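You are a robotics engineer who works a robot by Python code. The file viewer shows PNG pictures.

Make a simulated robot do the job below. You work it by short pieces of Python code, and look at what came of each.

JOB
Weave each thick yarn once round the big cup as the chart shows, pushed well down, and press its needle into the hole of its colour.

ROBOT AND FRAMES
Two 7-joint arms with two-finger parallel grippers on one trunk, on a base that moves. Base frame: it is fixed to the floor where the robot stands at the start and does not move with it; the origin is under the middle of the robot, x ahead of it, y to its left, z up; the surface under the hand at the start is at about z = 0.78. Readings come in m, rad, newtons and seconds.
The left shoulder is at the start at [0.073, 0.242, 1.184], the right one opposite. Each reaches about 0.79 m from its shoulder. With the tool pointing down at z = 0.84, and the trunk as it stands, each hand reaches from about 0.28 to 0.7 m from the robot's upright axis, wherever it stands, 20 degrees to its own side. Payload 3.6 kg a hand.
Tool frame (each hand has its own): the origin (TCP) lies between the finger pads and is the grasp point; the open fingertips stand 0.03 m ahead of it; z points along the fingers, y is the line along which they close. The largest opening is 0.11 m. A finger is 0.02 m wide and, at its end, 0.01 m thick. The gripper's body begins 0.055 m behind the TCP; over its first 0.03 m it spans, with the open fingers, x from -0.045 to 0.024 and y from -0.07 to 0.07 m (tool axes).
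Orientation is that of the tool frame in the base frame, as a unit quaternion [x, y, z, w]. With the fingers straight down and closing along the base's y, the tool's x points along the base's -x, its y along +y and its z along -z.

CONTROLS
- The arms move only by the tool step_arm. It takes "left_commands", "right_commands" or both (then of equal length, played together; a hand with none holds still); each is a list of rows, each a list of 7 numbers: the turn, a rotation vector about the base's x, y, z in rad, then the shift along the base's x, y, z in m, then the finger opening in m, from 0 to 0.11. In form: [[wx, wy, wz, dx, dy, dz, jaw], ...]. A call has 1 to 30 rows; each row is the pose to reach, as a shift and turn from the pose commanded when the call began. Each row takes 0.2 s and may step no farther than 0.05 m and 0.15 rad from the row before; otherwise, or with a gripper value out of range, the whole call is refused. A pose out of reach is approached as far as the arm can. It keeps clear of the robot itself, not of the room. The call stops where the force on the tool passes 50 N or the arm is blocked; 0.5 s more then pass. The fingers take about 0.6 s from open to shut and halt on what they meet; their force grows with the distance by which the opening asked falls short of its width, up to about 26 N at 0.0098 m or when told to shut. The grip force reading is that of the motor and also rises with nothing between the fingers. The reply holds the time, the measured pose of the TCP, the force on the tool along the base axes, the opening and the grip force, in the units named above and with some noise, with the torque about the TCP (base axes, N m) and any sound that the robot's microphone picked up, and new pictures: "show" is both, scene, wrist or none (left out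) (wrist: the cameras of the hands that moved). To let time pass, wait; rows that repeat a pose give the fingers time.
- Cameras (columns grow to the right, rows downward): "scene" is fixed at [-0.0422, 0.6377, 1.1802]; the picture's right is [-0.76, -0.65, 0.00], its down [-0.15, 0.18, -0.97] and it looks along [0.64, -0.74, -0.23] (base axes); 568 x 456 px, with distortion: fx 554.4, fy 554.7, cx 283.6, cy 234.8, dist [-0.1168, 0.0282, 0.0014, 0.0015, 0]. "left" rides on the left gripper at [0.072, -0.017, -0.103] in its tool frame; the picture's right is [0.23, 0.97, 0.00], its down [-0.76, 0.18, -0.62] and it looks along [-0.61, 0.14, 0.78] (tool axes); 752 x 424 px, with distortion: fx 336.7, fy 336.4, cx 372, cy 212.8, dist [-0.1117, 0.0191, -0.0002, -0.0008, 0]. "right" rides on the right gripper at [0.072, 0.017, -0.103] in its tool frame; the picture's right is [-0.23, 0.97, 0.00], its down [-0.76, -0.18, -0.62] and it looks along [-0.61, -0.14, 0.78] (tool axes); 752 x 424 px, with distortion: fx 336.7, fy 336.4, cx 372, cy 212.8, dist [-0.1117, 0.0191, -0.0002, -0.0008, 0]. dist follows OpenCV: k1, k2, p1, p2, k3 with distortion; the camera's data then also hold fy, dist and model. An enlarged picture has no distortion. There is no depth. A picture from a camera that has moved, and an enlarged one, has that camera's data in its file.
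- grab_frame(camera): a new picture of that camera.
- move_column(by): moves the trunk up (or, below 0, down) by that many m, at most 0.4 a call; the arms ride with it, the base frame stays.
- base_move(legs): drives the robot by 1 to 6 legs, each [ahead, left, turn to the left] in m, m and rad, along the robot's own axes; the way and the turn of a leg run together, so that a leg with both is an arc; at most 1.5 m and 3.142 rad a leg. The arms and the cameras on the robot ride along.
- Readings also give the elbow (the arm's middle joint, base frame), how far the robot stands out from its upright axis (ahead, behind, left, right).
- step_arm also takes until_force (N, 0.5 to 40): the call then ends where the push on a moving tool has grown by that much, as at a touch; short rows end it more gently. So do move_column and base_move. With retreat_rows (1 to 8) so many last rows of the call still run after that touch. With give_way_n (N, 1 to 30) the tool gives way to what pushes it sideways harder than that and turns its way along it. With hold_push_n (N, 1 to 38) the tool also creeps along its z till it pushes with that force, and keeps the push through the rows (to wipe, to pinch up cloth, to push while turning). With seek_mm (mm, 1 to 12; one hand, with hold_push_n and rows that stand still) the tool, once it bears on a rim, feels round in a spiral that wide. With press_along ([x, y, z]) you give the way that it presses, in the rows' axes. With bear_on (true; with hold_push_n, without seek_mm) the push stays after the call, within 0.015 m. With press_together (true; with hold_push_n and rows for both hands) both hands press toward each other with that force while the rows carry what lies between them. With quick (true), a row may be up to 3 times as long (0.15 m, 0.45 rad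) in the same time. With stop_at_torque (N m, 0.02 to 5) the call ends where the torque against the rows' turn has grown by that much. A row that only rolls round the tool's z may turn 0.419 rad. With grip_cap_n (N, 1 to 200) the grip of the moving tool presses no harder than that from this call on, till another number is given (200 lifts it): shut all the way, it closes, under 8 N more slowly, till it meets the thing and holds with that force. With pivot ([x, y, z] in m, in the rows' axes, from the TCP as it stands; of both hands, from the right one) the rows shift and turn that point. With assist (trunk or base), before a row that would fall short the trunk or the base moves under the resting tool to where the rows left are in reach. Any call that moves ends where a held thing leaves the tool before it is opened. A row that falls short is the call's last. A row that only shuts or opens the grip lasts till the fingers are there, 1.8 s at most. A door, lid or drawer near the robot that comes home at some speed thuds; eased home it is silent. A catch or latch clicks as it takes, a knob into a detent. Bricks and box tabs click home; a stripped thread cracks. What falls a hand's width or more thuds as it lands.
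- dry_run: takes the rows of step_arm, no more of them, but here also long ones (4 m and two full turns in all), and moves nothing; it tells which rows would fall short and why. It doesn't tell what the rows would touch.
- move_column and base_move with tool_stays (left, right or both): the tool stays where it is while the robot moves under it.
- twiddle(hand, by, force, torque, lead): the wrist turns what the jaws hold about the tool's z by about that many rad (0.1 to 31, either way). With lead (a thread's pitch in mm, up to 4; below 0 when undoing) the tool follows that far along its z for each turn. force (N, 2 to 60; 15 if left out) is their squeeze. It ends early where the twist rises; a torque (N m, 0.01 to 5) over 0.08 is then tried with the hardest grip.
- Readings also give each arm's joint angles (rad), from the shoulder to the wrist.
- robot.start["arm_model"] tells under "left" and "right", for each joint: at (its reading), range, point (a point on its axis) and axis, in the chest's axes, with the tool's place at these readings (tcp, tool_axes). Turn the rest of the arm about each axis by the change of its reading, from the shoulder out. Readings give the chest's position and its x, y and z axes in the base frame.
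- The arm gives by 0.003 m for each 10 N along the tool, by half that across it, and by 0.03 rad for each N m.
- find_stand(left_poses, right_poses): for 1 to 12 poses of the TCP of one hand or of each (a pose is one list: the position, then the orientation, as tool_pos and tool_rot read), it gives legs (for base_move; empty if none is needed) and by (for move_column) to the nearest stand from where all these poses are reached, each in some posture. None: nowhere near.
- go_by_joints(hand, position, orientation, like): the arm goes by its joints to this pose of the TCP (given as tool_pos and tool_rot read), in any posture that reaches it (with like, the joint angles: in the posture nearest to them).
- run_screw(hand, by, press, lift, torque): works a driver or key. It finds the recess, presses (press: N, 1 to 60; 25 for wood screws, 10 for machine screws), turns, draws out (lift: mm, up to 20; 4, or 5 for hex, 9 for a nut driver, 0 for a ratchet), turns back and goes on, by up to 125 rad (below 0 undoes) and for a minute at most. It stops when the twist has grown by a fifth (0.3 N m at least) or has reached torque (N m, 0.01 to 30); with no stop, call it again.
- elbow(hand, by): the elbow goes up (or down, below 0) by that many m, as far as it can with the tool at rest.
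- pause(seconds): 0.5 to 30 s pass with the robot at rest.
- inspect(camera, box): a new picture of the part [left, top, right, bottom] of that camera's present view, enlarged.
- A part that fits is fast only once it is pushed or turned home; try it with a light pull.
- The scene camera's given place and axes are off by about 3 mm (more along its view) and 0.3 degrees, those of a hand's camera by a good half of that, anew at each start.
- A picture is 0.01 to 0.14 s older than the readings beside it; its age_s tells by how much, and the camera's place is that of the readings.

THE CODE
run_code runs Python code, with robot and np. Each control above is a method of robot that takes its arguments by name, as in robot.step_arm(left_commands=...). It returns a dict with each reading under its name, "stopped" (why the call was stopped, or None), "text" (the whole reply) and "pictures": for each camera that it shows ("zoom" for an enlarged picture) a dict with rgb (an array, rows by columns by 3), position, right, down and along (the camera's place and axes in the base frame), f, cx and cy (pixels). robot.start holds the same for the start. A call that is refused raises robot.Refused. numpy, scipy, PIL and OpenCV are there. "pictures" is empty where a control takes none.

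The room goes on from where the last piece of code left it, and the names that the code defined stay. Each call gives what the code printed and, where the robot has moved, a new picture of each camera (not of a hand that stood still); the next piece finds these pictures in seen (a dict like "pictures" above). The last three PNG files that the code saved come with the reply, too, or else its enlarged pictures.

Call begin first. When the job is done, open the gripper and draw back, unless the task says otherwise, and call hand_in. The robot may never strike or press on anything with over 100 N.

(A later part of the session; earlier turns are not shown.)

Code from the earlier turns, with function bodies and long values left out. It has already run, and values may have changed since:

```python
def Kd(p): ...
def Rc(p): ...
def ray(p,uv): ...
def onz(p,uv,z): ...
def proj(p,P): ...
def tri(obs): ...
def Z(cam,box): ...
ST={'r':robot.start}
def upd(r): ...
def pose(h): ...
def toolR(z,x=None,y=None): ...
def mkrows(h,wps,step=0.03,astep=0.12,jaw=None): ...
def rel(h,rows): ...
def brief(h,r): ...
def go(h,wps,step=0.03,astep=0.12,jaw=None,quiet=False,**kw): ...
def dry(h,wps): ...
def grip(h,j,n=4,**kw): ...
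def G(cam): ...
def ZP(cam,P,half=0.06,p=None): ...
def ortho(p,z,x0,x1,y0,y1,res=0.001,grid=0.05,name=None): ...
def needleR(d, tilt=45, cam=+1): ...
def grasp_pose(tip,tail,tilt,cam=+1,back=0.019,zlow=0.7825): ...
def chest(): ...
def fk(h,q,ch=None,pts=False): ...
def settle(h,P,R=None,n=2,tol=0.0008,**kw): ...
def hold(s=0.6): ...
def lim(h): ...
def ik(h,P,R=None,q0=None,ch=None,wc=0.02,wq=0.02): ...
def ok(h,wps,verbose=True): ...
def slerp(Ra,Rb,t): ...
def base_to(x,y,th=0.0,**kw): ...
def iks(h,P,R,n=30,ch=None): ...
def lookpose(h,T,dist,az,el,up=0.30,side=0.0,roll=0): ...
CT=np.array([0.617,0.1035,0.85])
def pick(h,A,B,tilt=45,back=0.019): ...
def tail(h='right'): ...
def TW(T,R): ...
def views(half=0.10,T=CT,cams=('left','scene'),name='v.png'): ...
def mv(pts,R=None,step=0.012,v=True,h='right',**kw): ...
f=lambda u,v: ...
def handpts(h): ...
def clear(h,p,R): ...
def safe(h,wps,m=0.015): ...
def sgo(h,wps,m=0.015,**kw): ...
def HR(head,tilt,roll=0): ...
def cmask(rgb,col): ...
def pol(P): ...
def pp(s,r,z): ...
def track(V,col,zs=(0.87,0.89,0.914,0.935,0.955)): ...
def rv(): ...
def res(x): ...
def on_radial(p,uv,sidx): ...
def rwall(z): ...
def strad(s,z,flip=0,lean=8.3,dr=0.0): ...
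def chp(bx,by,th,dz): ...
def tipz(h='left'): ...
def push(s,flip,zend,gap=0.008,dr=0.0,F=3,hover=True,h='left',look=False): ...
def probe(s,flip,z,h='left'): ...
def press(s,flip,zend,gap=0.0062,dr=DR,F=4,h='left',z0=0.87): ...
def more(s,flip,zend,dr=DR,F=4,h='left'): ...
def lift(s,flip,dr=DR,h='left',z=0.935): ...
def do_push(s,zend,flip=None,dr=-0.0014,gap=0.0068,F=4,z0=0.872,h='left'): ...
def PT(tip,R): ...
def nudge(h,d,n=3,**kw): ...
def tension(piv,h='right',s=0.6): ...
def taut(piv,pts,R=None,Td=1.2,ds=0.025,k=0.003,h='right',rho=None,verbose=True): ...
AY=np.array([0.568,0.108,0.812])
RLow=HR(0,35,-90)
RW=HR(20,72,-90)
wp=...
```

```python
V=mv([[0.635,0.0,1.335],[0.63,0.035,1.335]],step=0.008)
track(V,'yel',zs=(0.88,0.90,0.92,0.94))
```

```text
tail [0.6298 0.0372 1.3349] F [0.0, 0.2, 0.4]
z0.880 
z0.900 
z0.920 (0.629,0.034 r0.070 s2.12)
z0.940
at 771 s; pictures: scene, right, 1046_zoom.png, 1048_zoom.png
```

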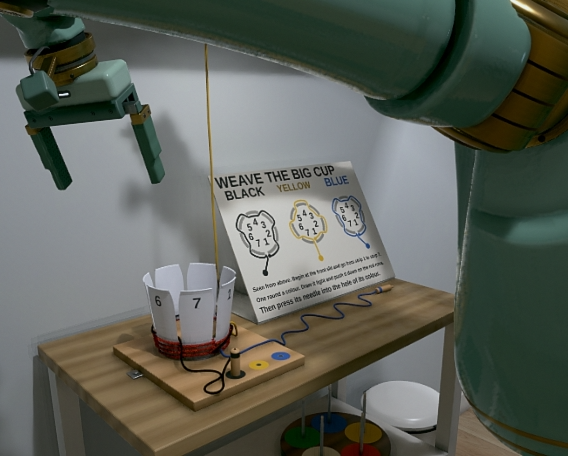

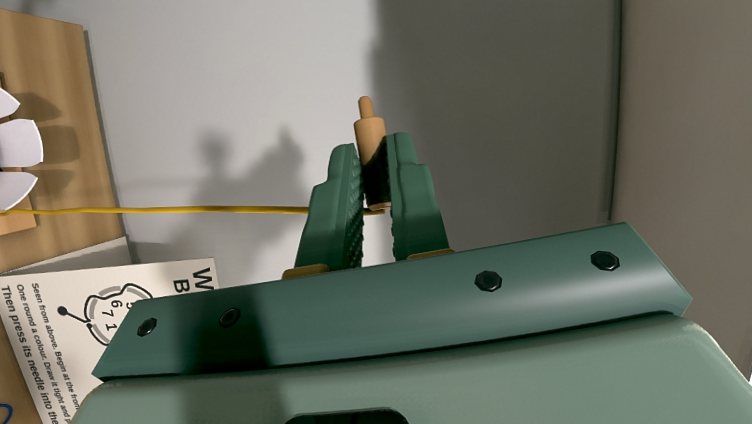

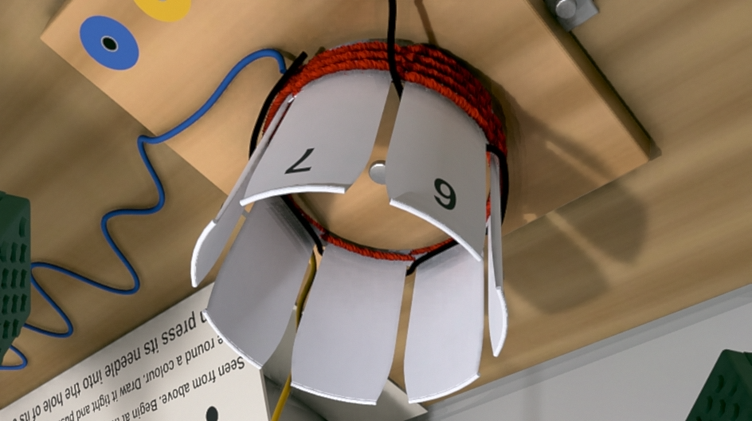

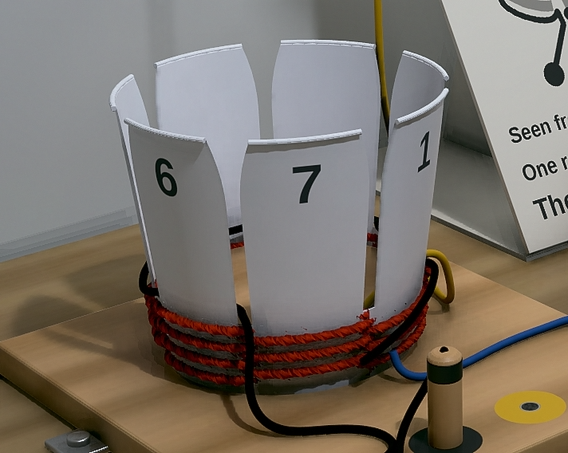

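```python
V=mv([[0.61,0.08,1.335],[0.62,0.17,1.335]],step=0.008)
```

```text
tail [0.6203 0.1675 1.3359] F [0.4, -0.4, 0.4]
at 776 s; pictures: scene, right, 1054_zoom.png, 1056_zoom.png
```

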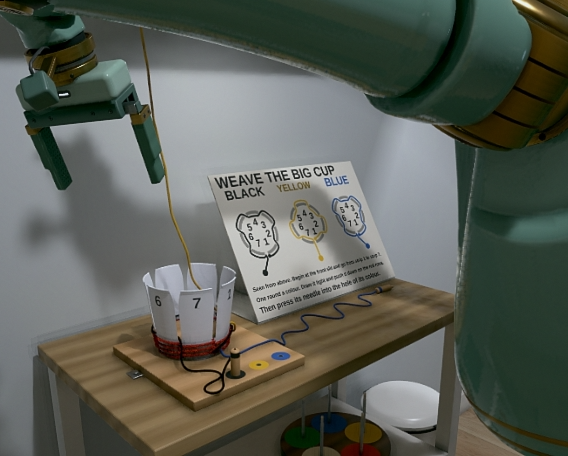

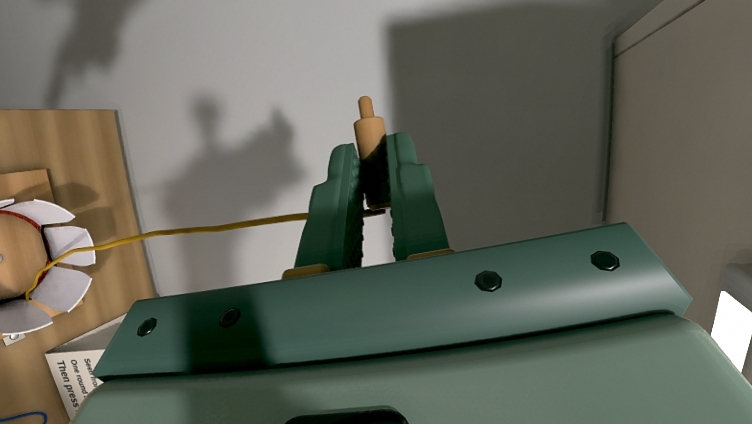

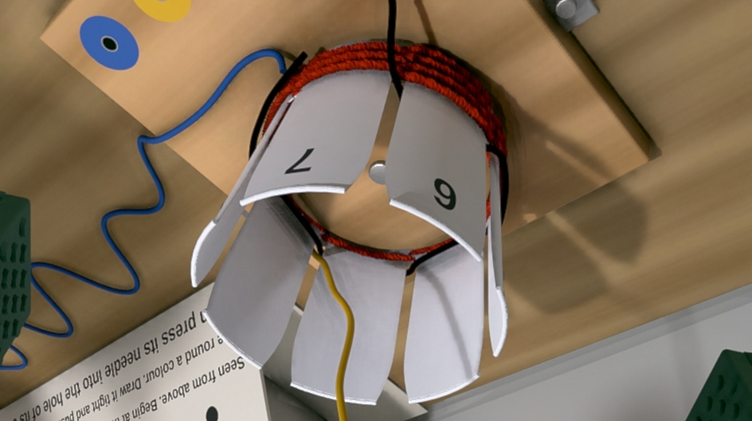

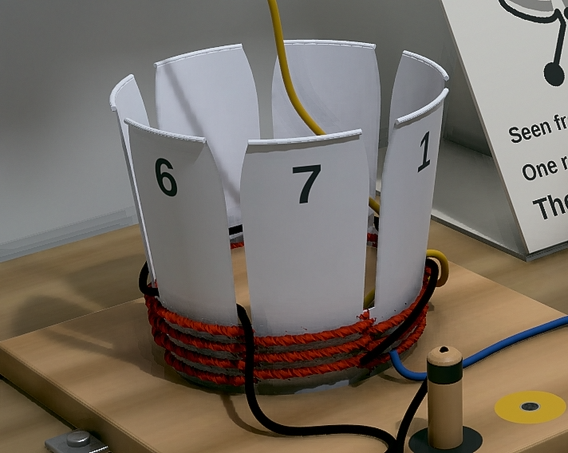

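```python
V=mv([[0.68,0.11,1.335],[0.72,0.07,1.33]],step=0.008)
track(V,'yel',zs=(0.88,0.90,0.92,0.94))
```

```text
tail [0.7198 0.0701 1.3301] F [0.4, -0.3, 0.7]
z0.880 (0.661,0.064 r0.061 s2.86)
z0.900 (0.656,0.080 r0.048 s3.08)
z0.920 (0.612,0.116 r0.013 s5.50) (0.671,0.071 r0.065 s3.06)
z0.940 (0.573,0.148 r0.061 s6.19)
at 781 s; pictures: scene, right, 1062_zoom.png, 1064_zoom.png
```

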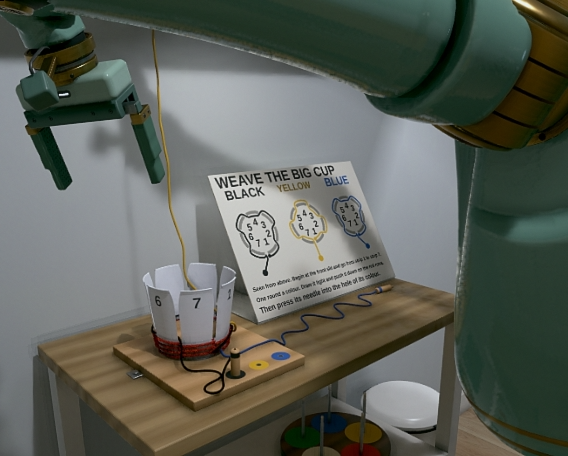

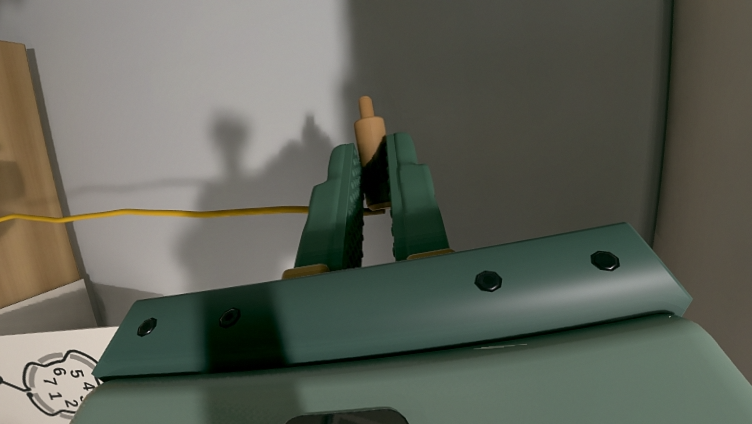

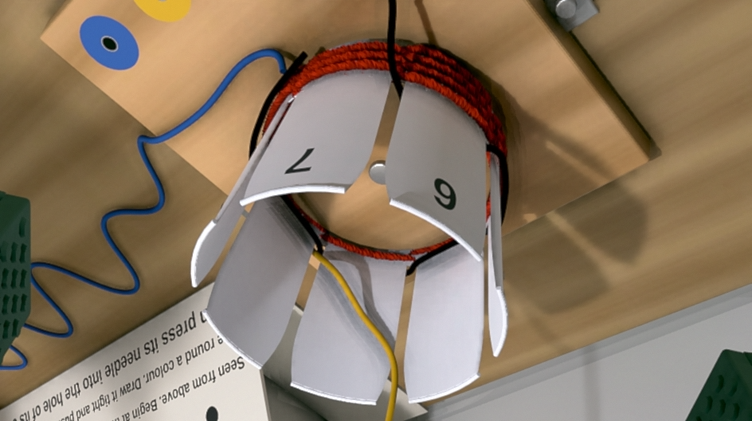

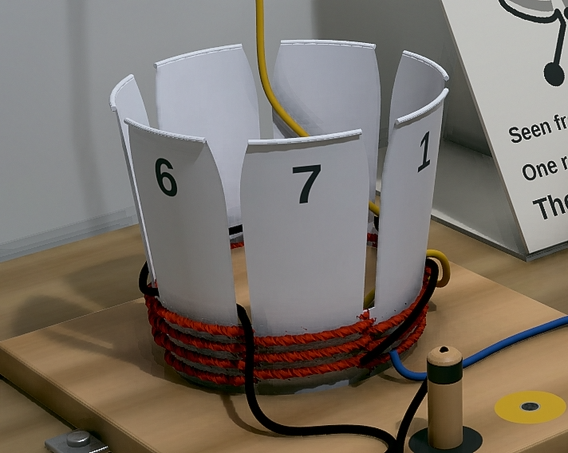

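```python
V=mv([[0.77,0.02,1.30],[0.765,-0.06,1.24],[0.73,-0.17,1.19]],step=0.008,until_force=3)
```

```text
tail [ 0.7299 -0.1691  1.1898] F [0.7, -0.1, -0.1]
at 795 s; pictures: scene, right, 1071_zoom.png, 1073_zoom.png
```

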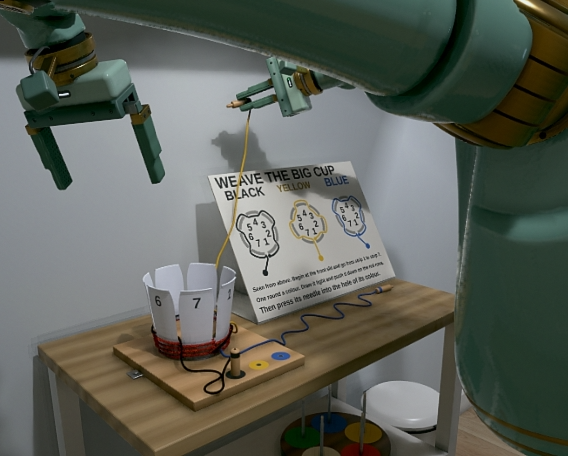

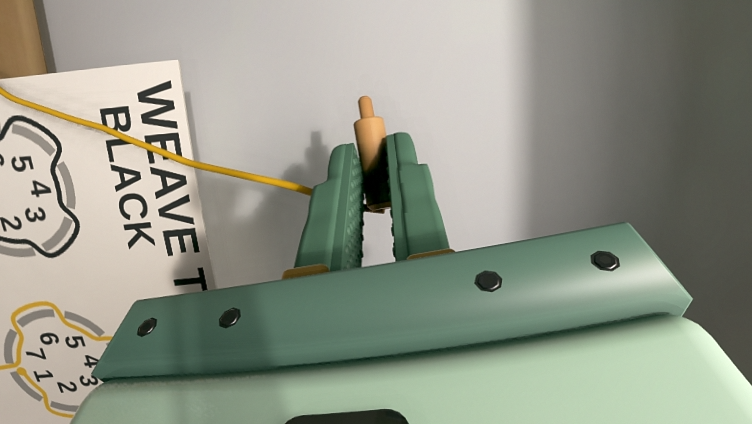

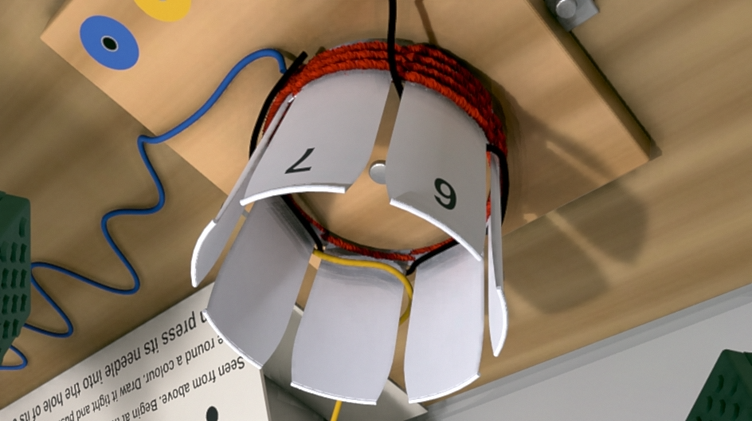

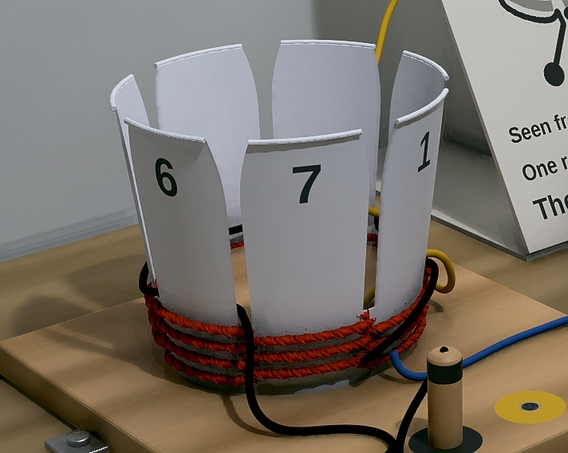

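```python
V=mv([[0.67,-0.26,1.12]],step=0.008,until_force=2.5,v=False)
V=mv([[0.655,-0.36,1.12]],step=0.003,until_force=2)
print(ST['r']['right_mean force'])
```

```text
tail [ 0.6706 -0.2608  1.1208] F [1.2, 0.0, 0.2]
tail [ 0.6566 -0.3603  1.1173] F [0.2, 1.0, -0.7]
[-0.24, 0.6, -0.56]
at 810 s; pictures: scene, right, 1083_zoom.png, 1085_zoom.png
```

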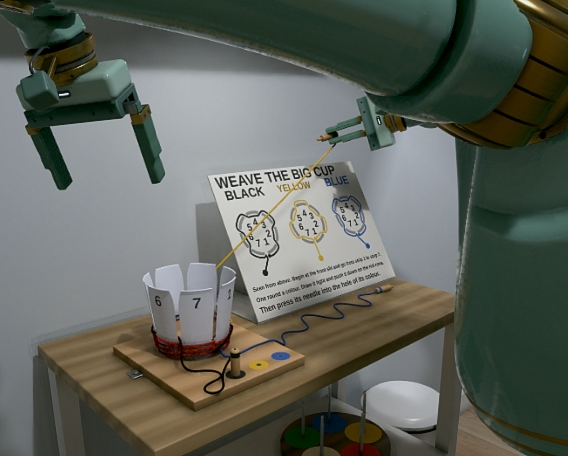

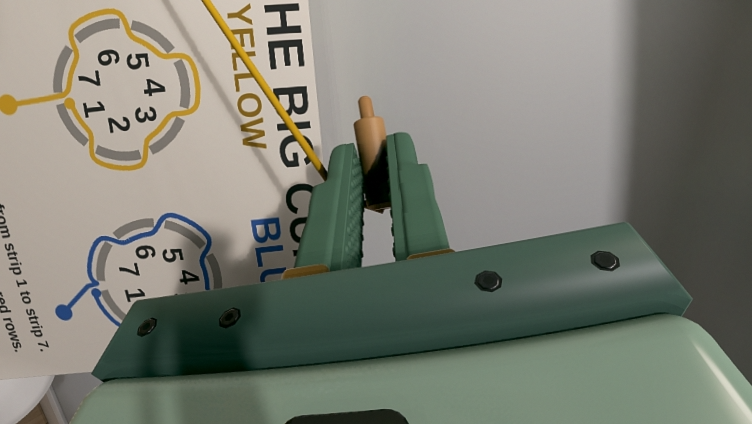

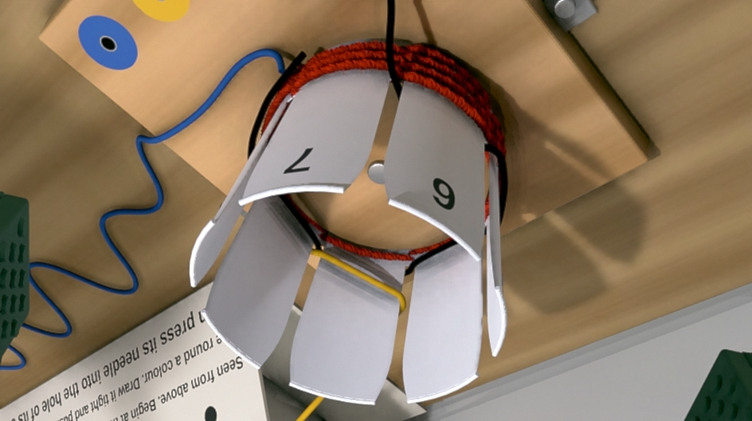

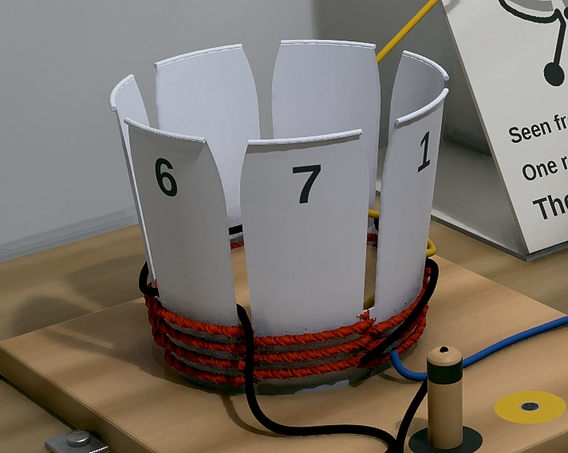

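```python
V=mv([[0.68,-0.26,1.16],[0.73,-0.10,1.24],[0.76,0.0,1.26]],step=0.012,v=False)
base_to(0.08,0.12,0.0,tool_stays='both')
V=mv([[0.775,0.10,1.27],[0.72,0.145,1.28]],step=0.008,until_force=3)
track(V,'yel',zs=(0.88,0.90,0.92,0.94))
```

```text
tail [ 0.7598 -0.0028  1.2602] F [0.3, -0.2, 0.2]
base [0.0775, 0.1179, 0.002] None
tail [0.7192 0.1462 1.2783] F [-1.1, -0.2, -0.5]
z0.880 
z0.900 (0.703,0.114 r0.090 s3.77) (0.721,0.103 r0.108 s3.63)
z0.920 (0.697,0.127 r0.086 s3.94)
z0.940 (0.683,0.144 r0.080 s4.22)
at 830 s; pictures: scene, right, 1096_zoom.png, 1098_zoom.png
```

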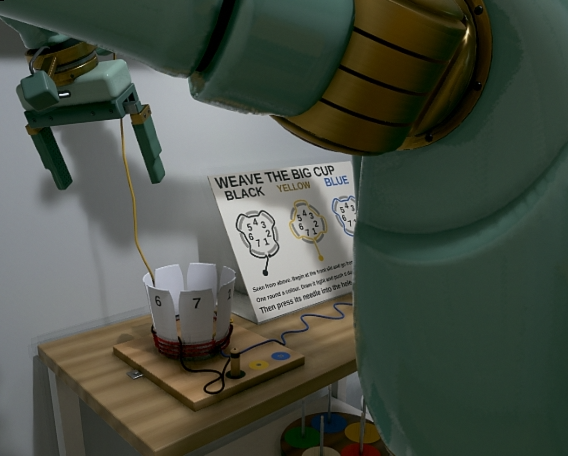

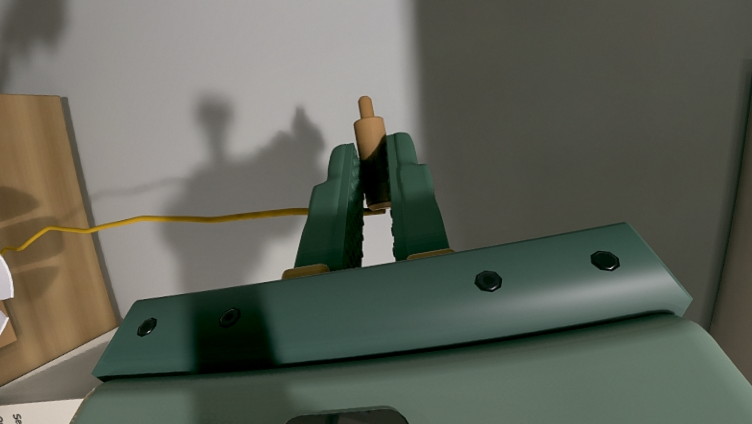

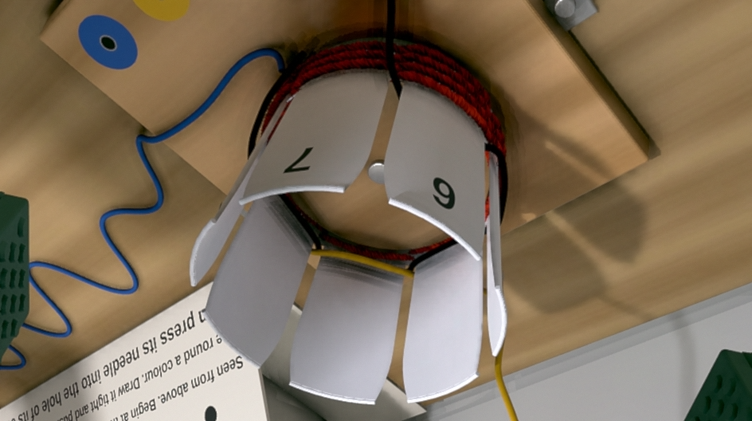

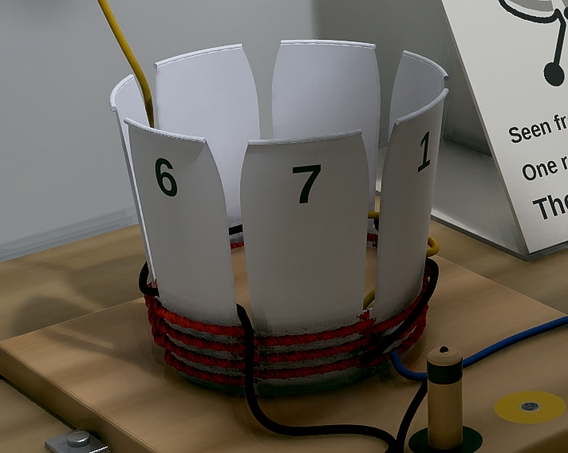

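```python
V=mv([[0.65,0.14,1.28],[0.58,0.13,1.265]],step=0.008,until_force=3);rv();
```

```text
tail [0.5805 0.1315 1.2667] F [0.4, 0.1, -0.7]
at 837 s; pictures: scene, right, 1104_zoom.png, 1106_zoom.png, 1108_zoom.png
```

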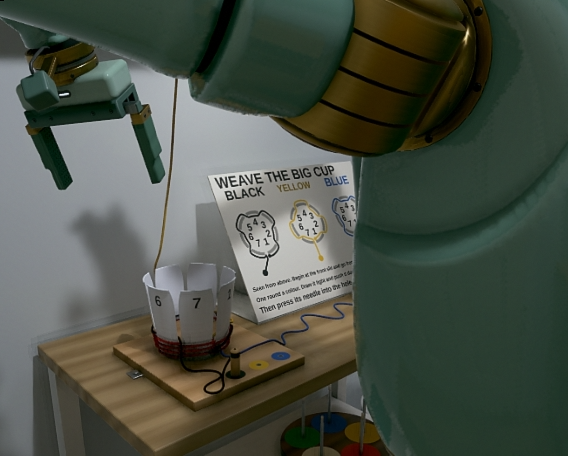

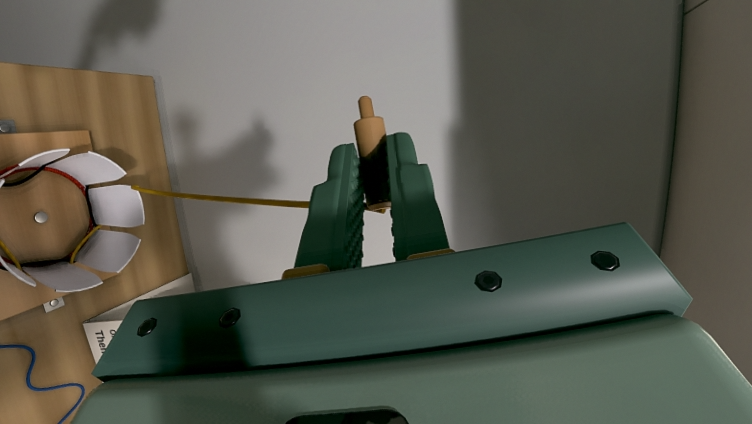

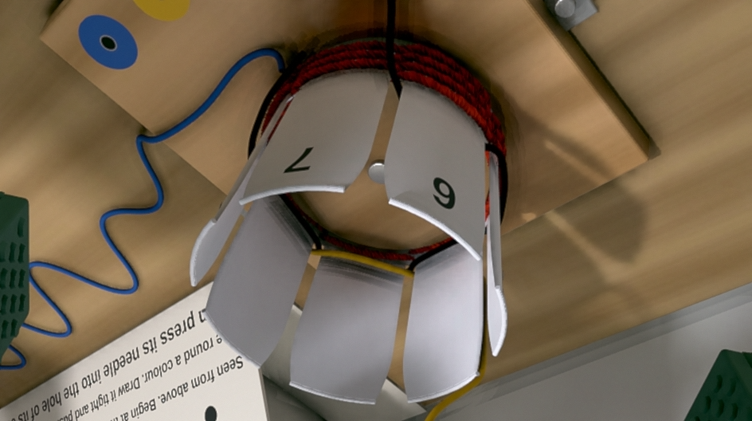

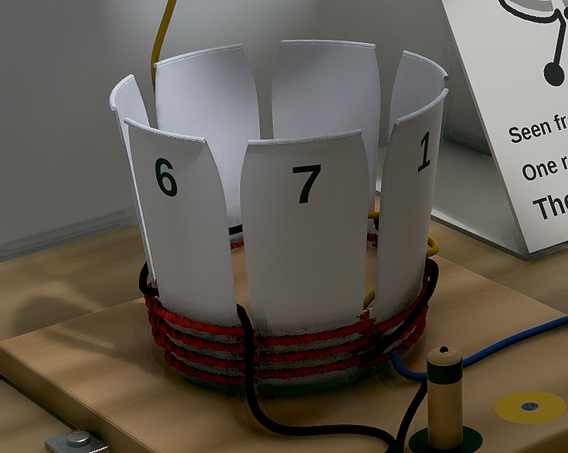

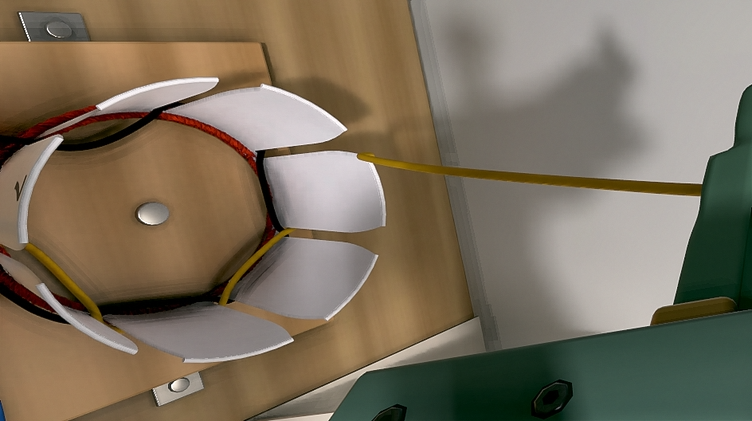

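```python
V=mv([[0.62,0.19,1.26],[0.58,0.185,1.24]],step=0.008,until_force=3);rv();
```

```text
tail [0.5801 0.1841 1.2375] F [-0.9, 0.2, 0.7]
at 843 s; pictures: scene, right, 1114_zoom.png, 1116_zoom.png, 1118_zoom.png
```

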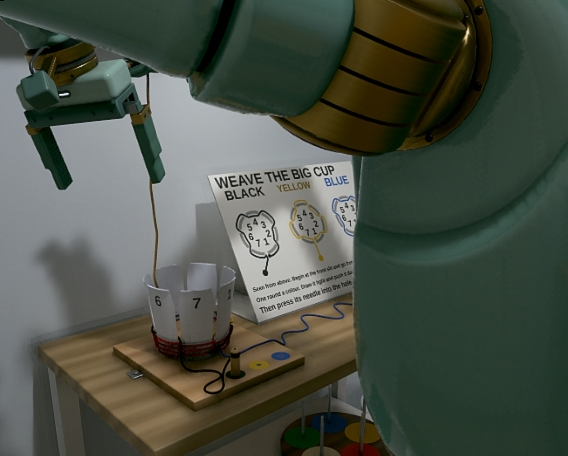

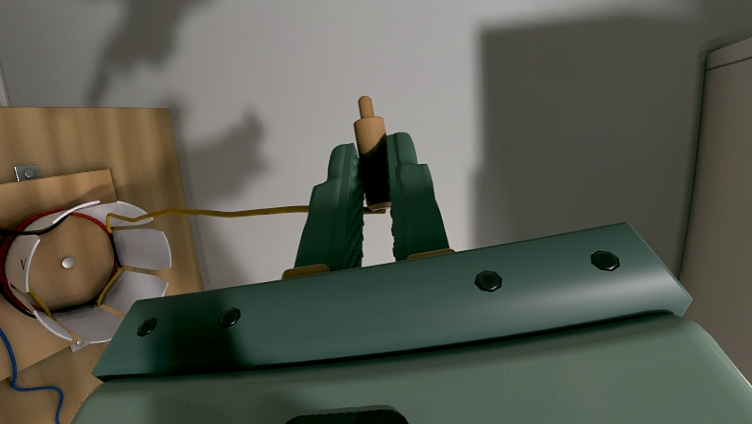

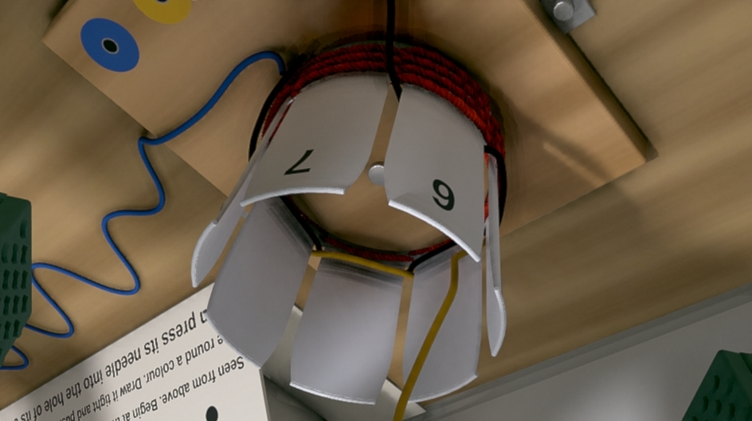

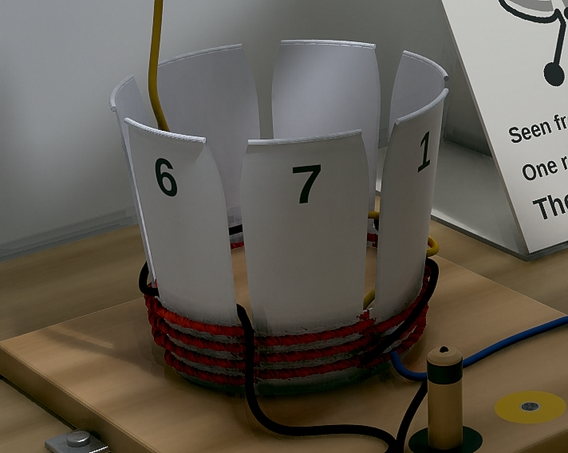

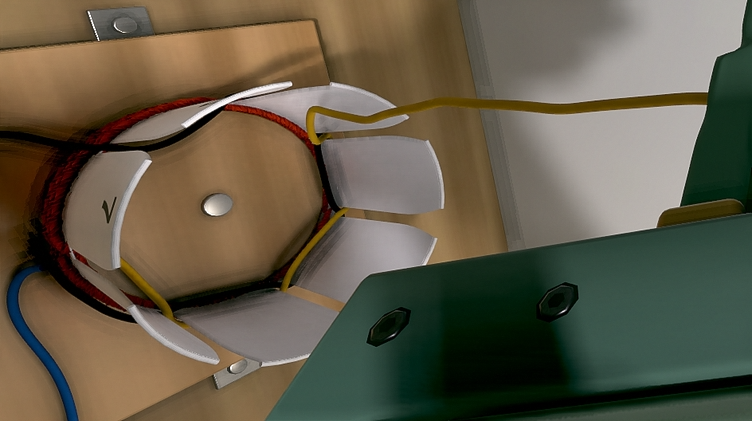

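```python
PL3,RL3=lookpose('left',CT,0.60,108,40);print(PL3)
sgo('left',[(PL3,RL3)]);hold(0.5);print(ST['r']['left_elbow'])
RW=HR(25,58,-90)
V=mv([[0.595,0.225,1.22],[0.60,0.26,1.19]],step=0.008,until_force=3);rv();
```

```text
[0.5173 0.4356 1.1785]
left t 844.5 pos [0.517  0.435  1.1794] F [0.1, -0.9, 0.1] open 0.1098 grip 0.0 stop: None
[0.2534, 0.6517, 1.2738]
tail [0.6004 0.2582 1.1912] F [-0.4, -1.0, -0.4]
at 850 s; pictures: scene, right, left, 1127_zoom.png, 1129_zoom.png, 1131_zoom.png
```

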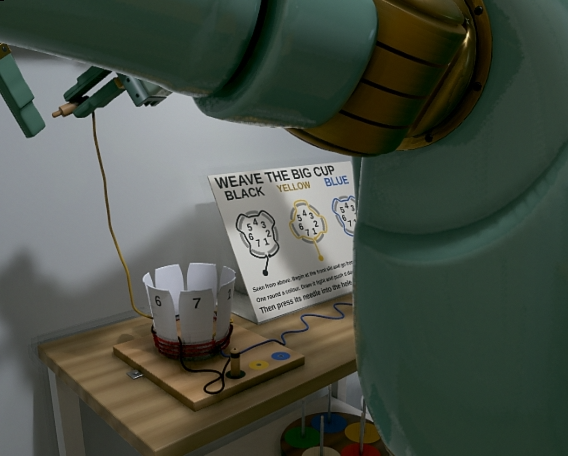

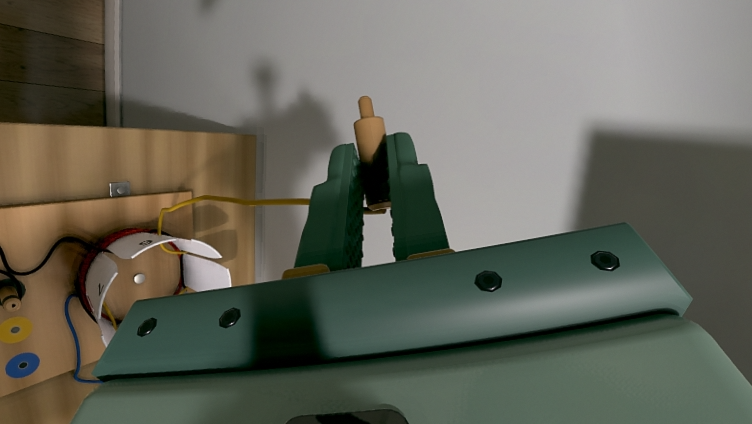

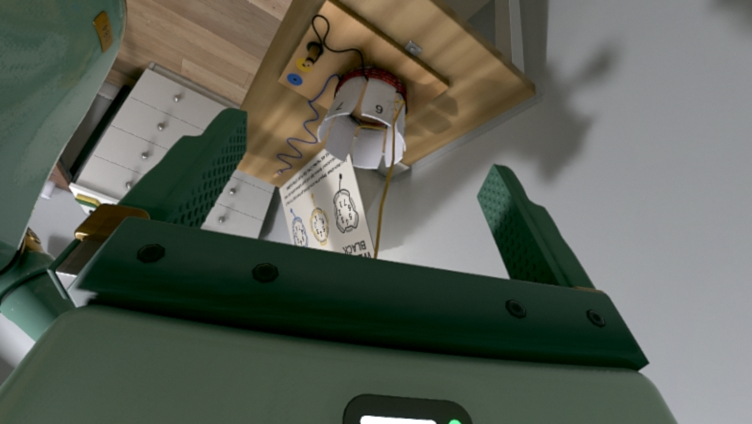

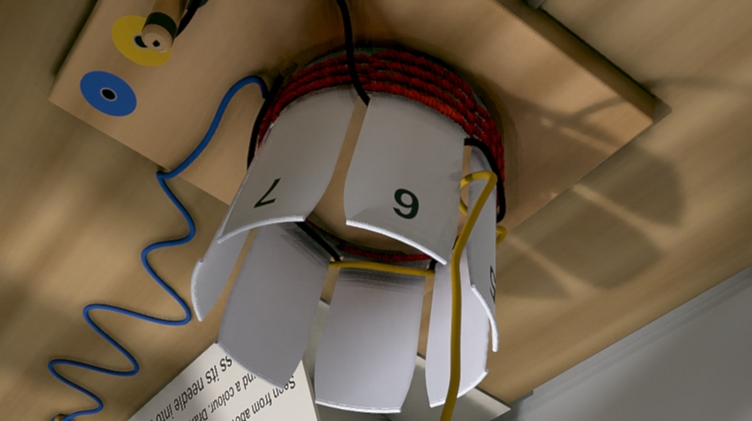

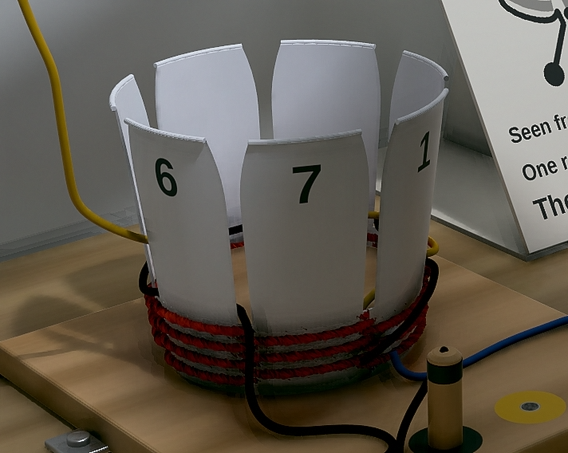

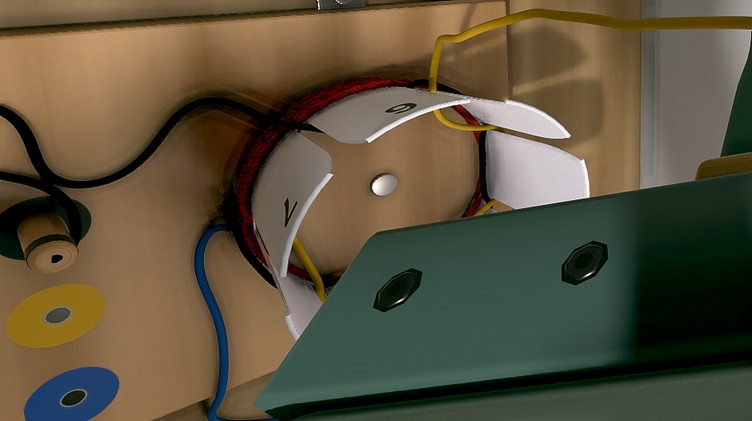

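```python
V=mv([pp(5.7,0.15,1.16),pp(6.15,0.105,1.165)],step=0.008,until_force=3);V['right']=rv();
track({k:V[k] for k in ('left','right')},'yel',zs=(0.88,0.90,0.92,0.94))
```

```text
tail [0.5452 0.1847 1.1663] F [-0.4, -1.0, 0.9]
z0.880 (0.597,0.190 r0.089 s5.59) (0.605,0.067 r0.037 s1.59) (0.632,0.173 r0.072 s5.10) (0.660,0.158 r0.072 s4.60)
z0.900 (0.589,0.185 r0.086 s5.69) (0.589,0.195 r0.096 s5.66) (0.599,0.080 r0.027 s1.23) (0.631,0.141 r0.042 s4.89)
z0.920 (0.583,0.194 r0.096 s5.74) (0.584,0.183 r0.086 s5.78) (0.594,0.093 r0.022 s0.65) (0.603,0.154 r0.053 s5.59)
z0.940 (0.578,0.188 r0.092 s5.82) (0.584,0.170 r0.074 s5.84) (0.589,0.105 r0.025 s0.05) (0.600,0.181 r0.080 s5.57)
at 856 s; pictures: scene, right, 1137_zoom.png, 1139_zoom.png, 1141_zoom.png
```

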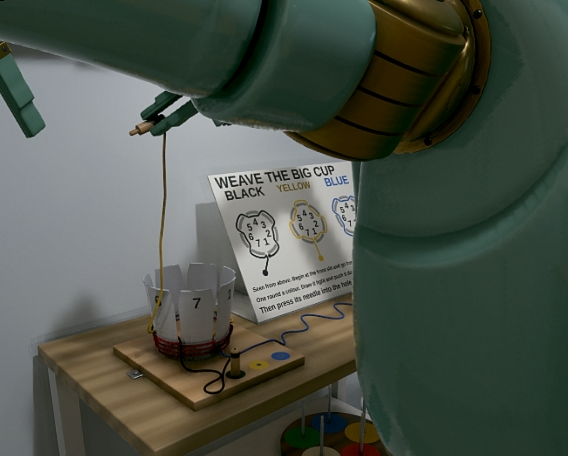

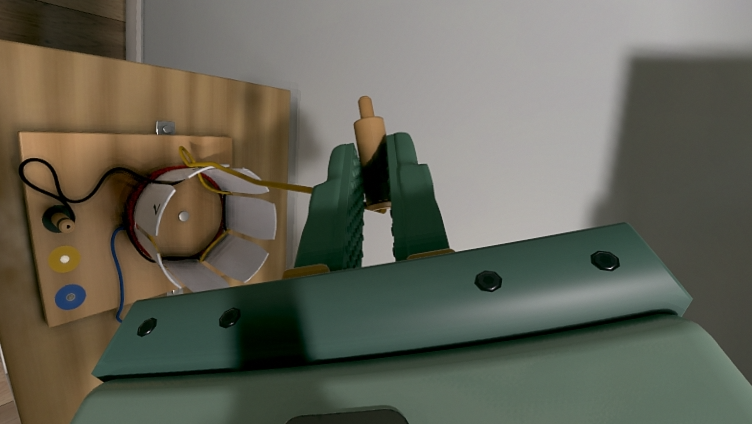

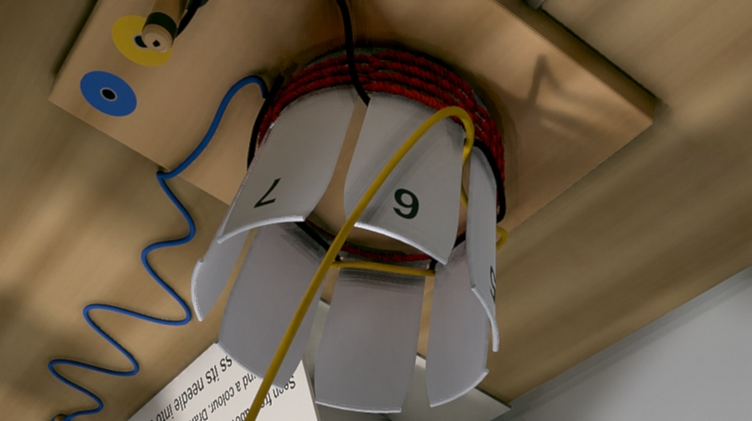

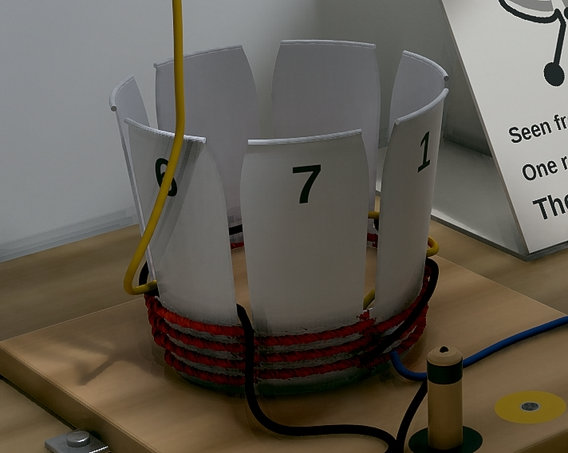

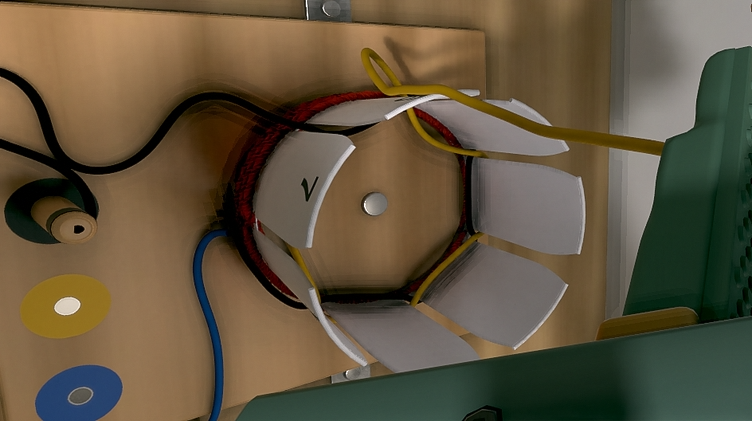

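```python
V=mv([[0.50,0.155,1.165],[0.515,0.12,1.17]],step=0.008,until_force=3);V['right']=rv();
```

```text
tail [0.5144 0.1193 1.1712] F [-0.7, -0.2, 0.7]
at 860 s; pictures: scene, right, 1147_zoom.png, 1149_zoom.png, 1151_zoom.png
```

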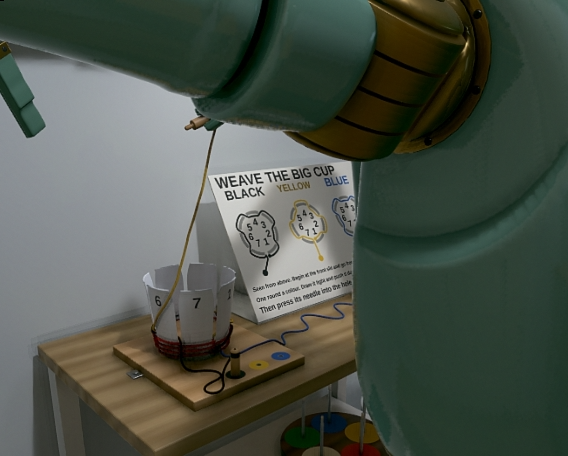

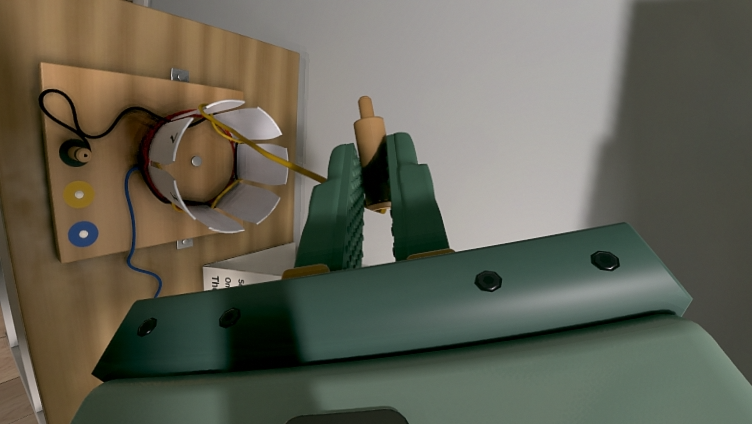

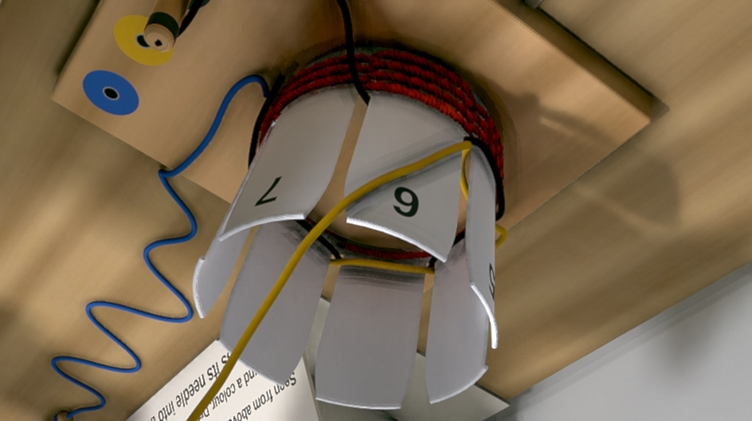

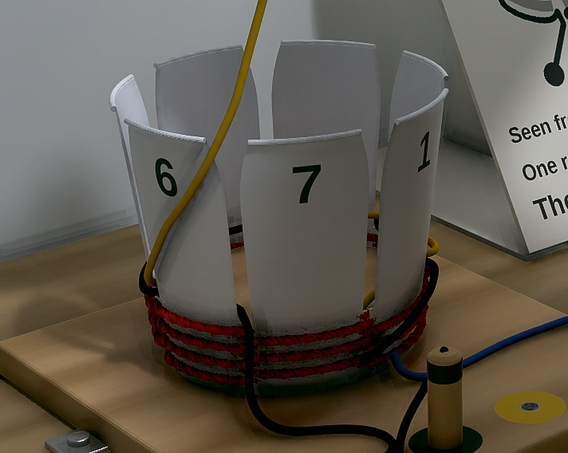

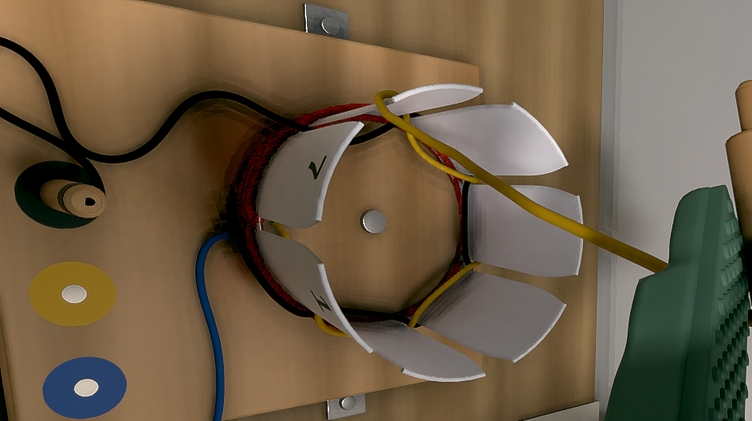

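```python
V=mv([[0.57,0.06,1.14],[0.59,0.01,1.08],[0.55,0.06,1.10]],step=0.008,until_force=3);V['right']=rv();
```

```text
right hand would fall short: row 2, 3 (row 2: joint 5 at its end (1 is at the shoulder); short by 0.047 m and 0.0 rad; another posture of the arm reaches the last pose; with assist the robot looks for a place from which the rows are in reach)
Traceback (most recent call last):
  File "code111", line 2, in <module>
    V=mv([[0.57,0.06,1.14],[0.59,0.01,1.08],[0.55,0.06,1.10]],step=0.008,until_force=3);V['right']=rv();
  File "code30", line 4, in mv
    r=sgo(h,[TW(p,R) for p in pts],step=step,astep=0.08,quiet=True,**kw)
  File "code36", line 23, in sgo
    if not ok(h,wps): raise RuntimeError('not in reach')
                      ^^^^^^^^^^^^^^^^^^^^^^^^^^^^^^^^^^
RuntimeError: not in reach
at 860 s; pictures: scene
```

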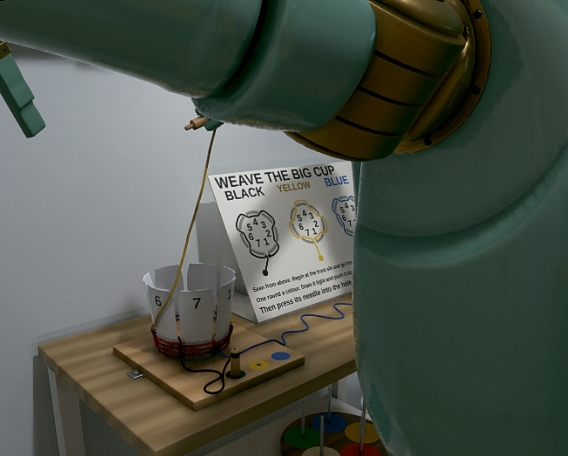

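```python
base_to(0.0,0.05,0.0,tool_stays='both')
RW=HR(20,40,-90)
V=mv([[0.57,0.06,1.14],[0.59,0.01,1.08],[0.55,0.06,1.10]],step=0.008,until_force=3);V['right']=rv();
```

```text
base [0.0004, 0.0584, -0.004] None
tail [0.5486 0.0604 1.1009] F [-0.9, 0.7, -1.1]
at 875 s; pictures: scene, right, 1161_zoom.png, 1163_zoom.png, 1165_zoom.png
```

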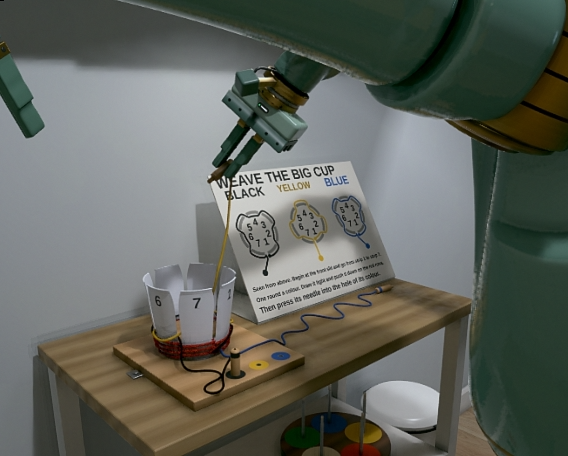

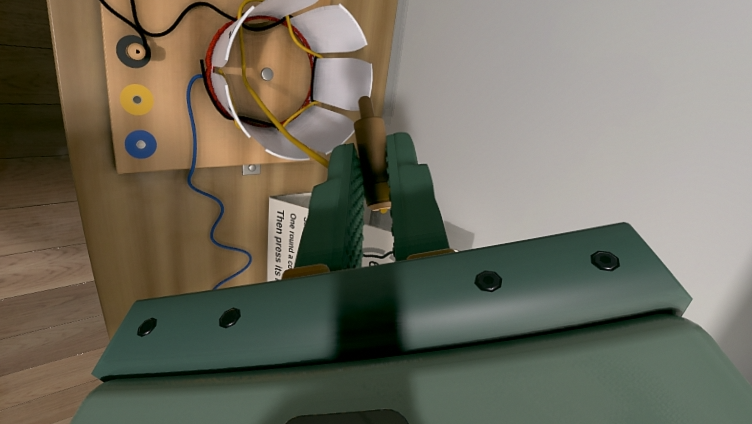

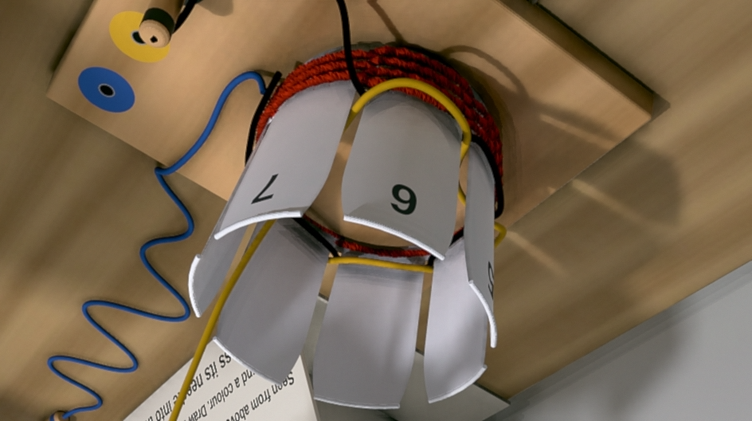

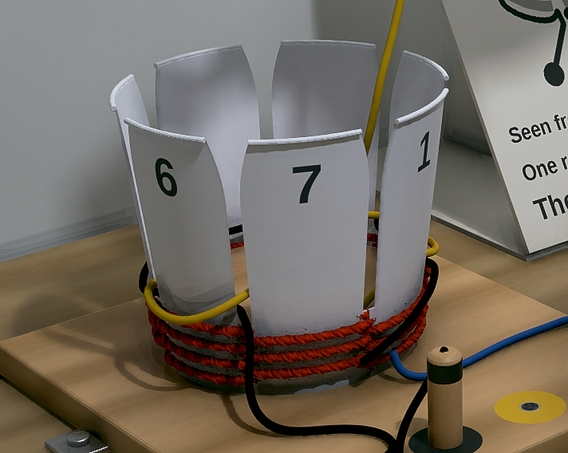

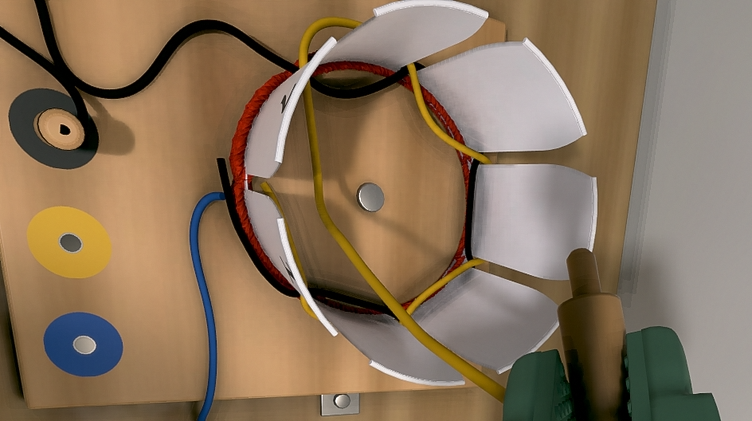

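```python
V=mv([[0.54,0.11,1.11],[0.47,0.11,1.08]],step=0.008,until_force=3);V['right']=rv();
```

```text
tail [0.4696 0.1078 1.08  ] F [0.7, 1.0, -0.3]
at 881 s; pictures: scene, right, 1171_zoom.png, 1173_zoom.png, 1175_zoom.png
```

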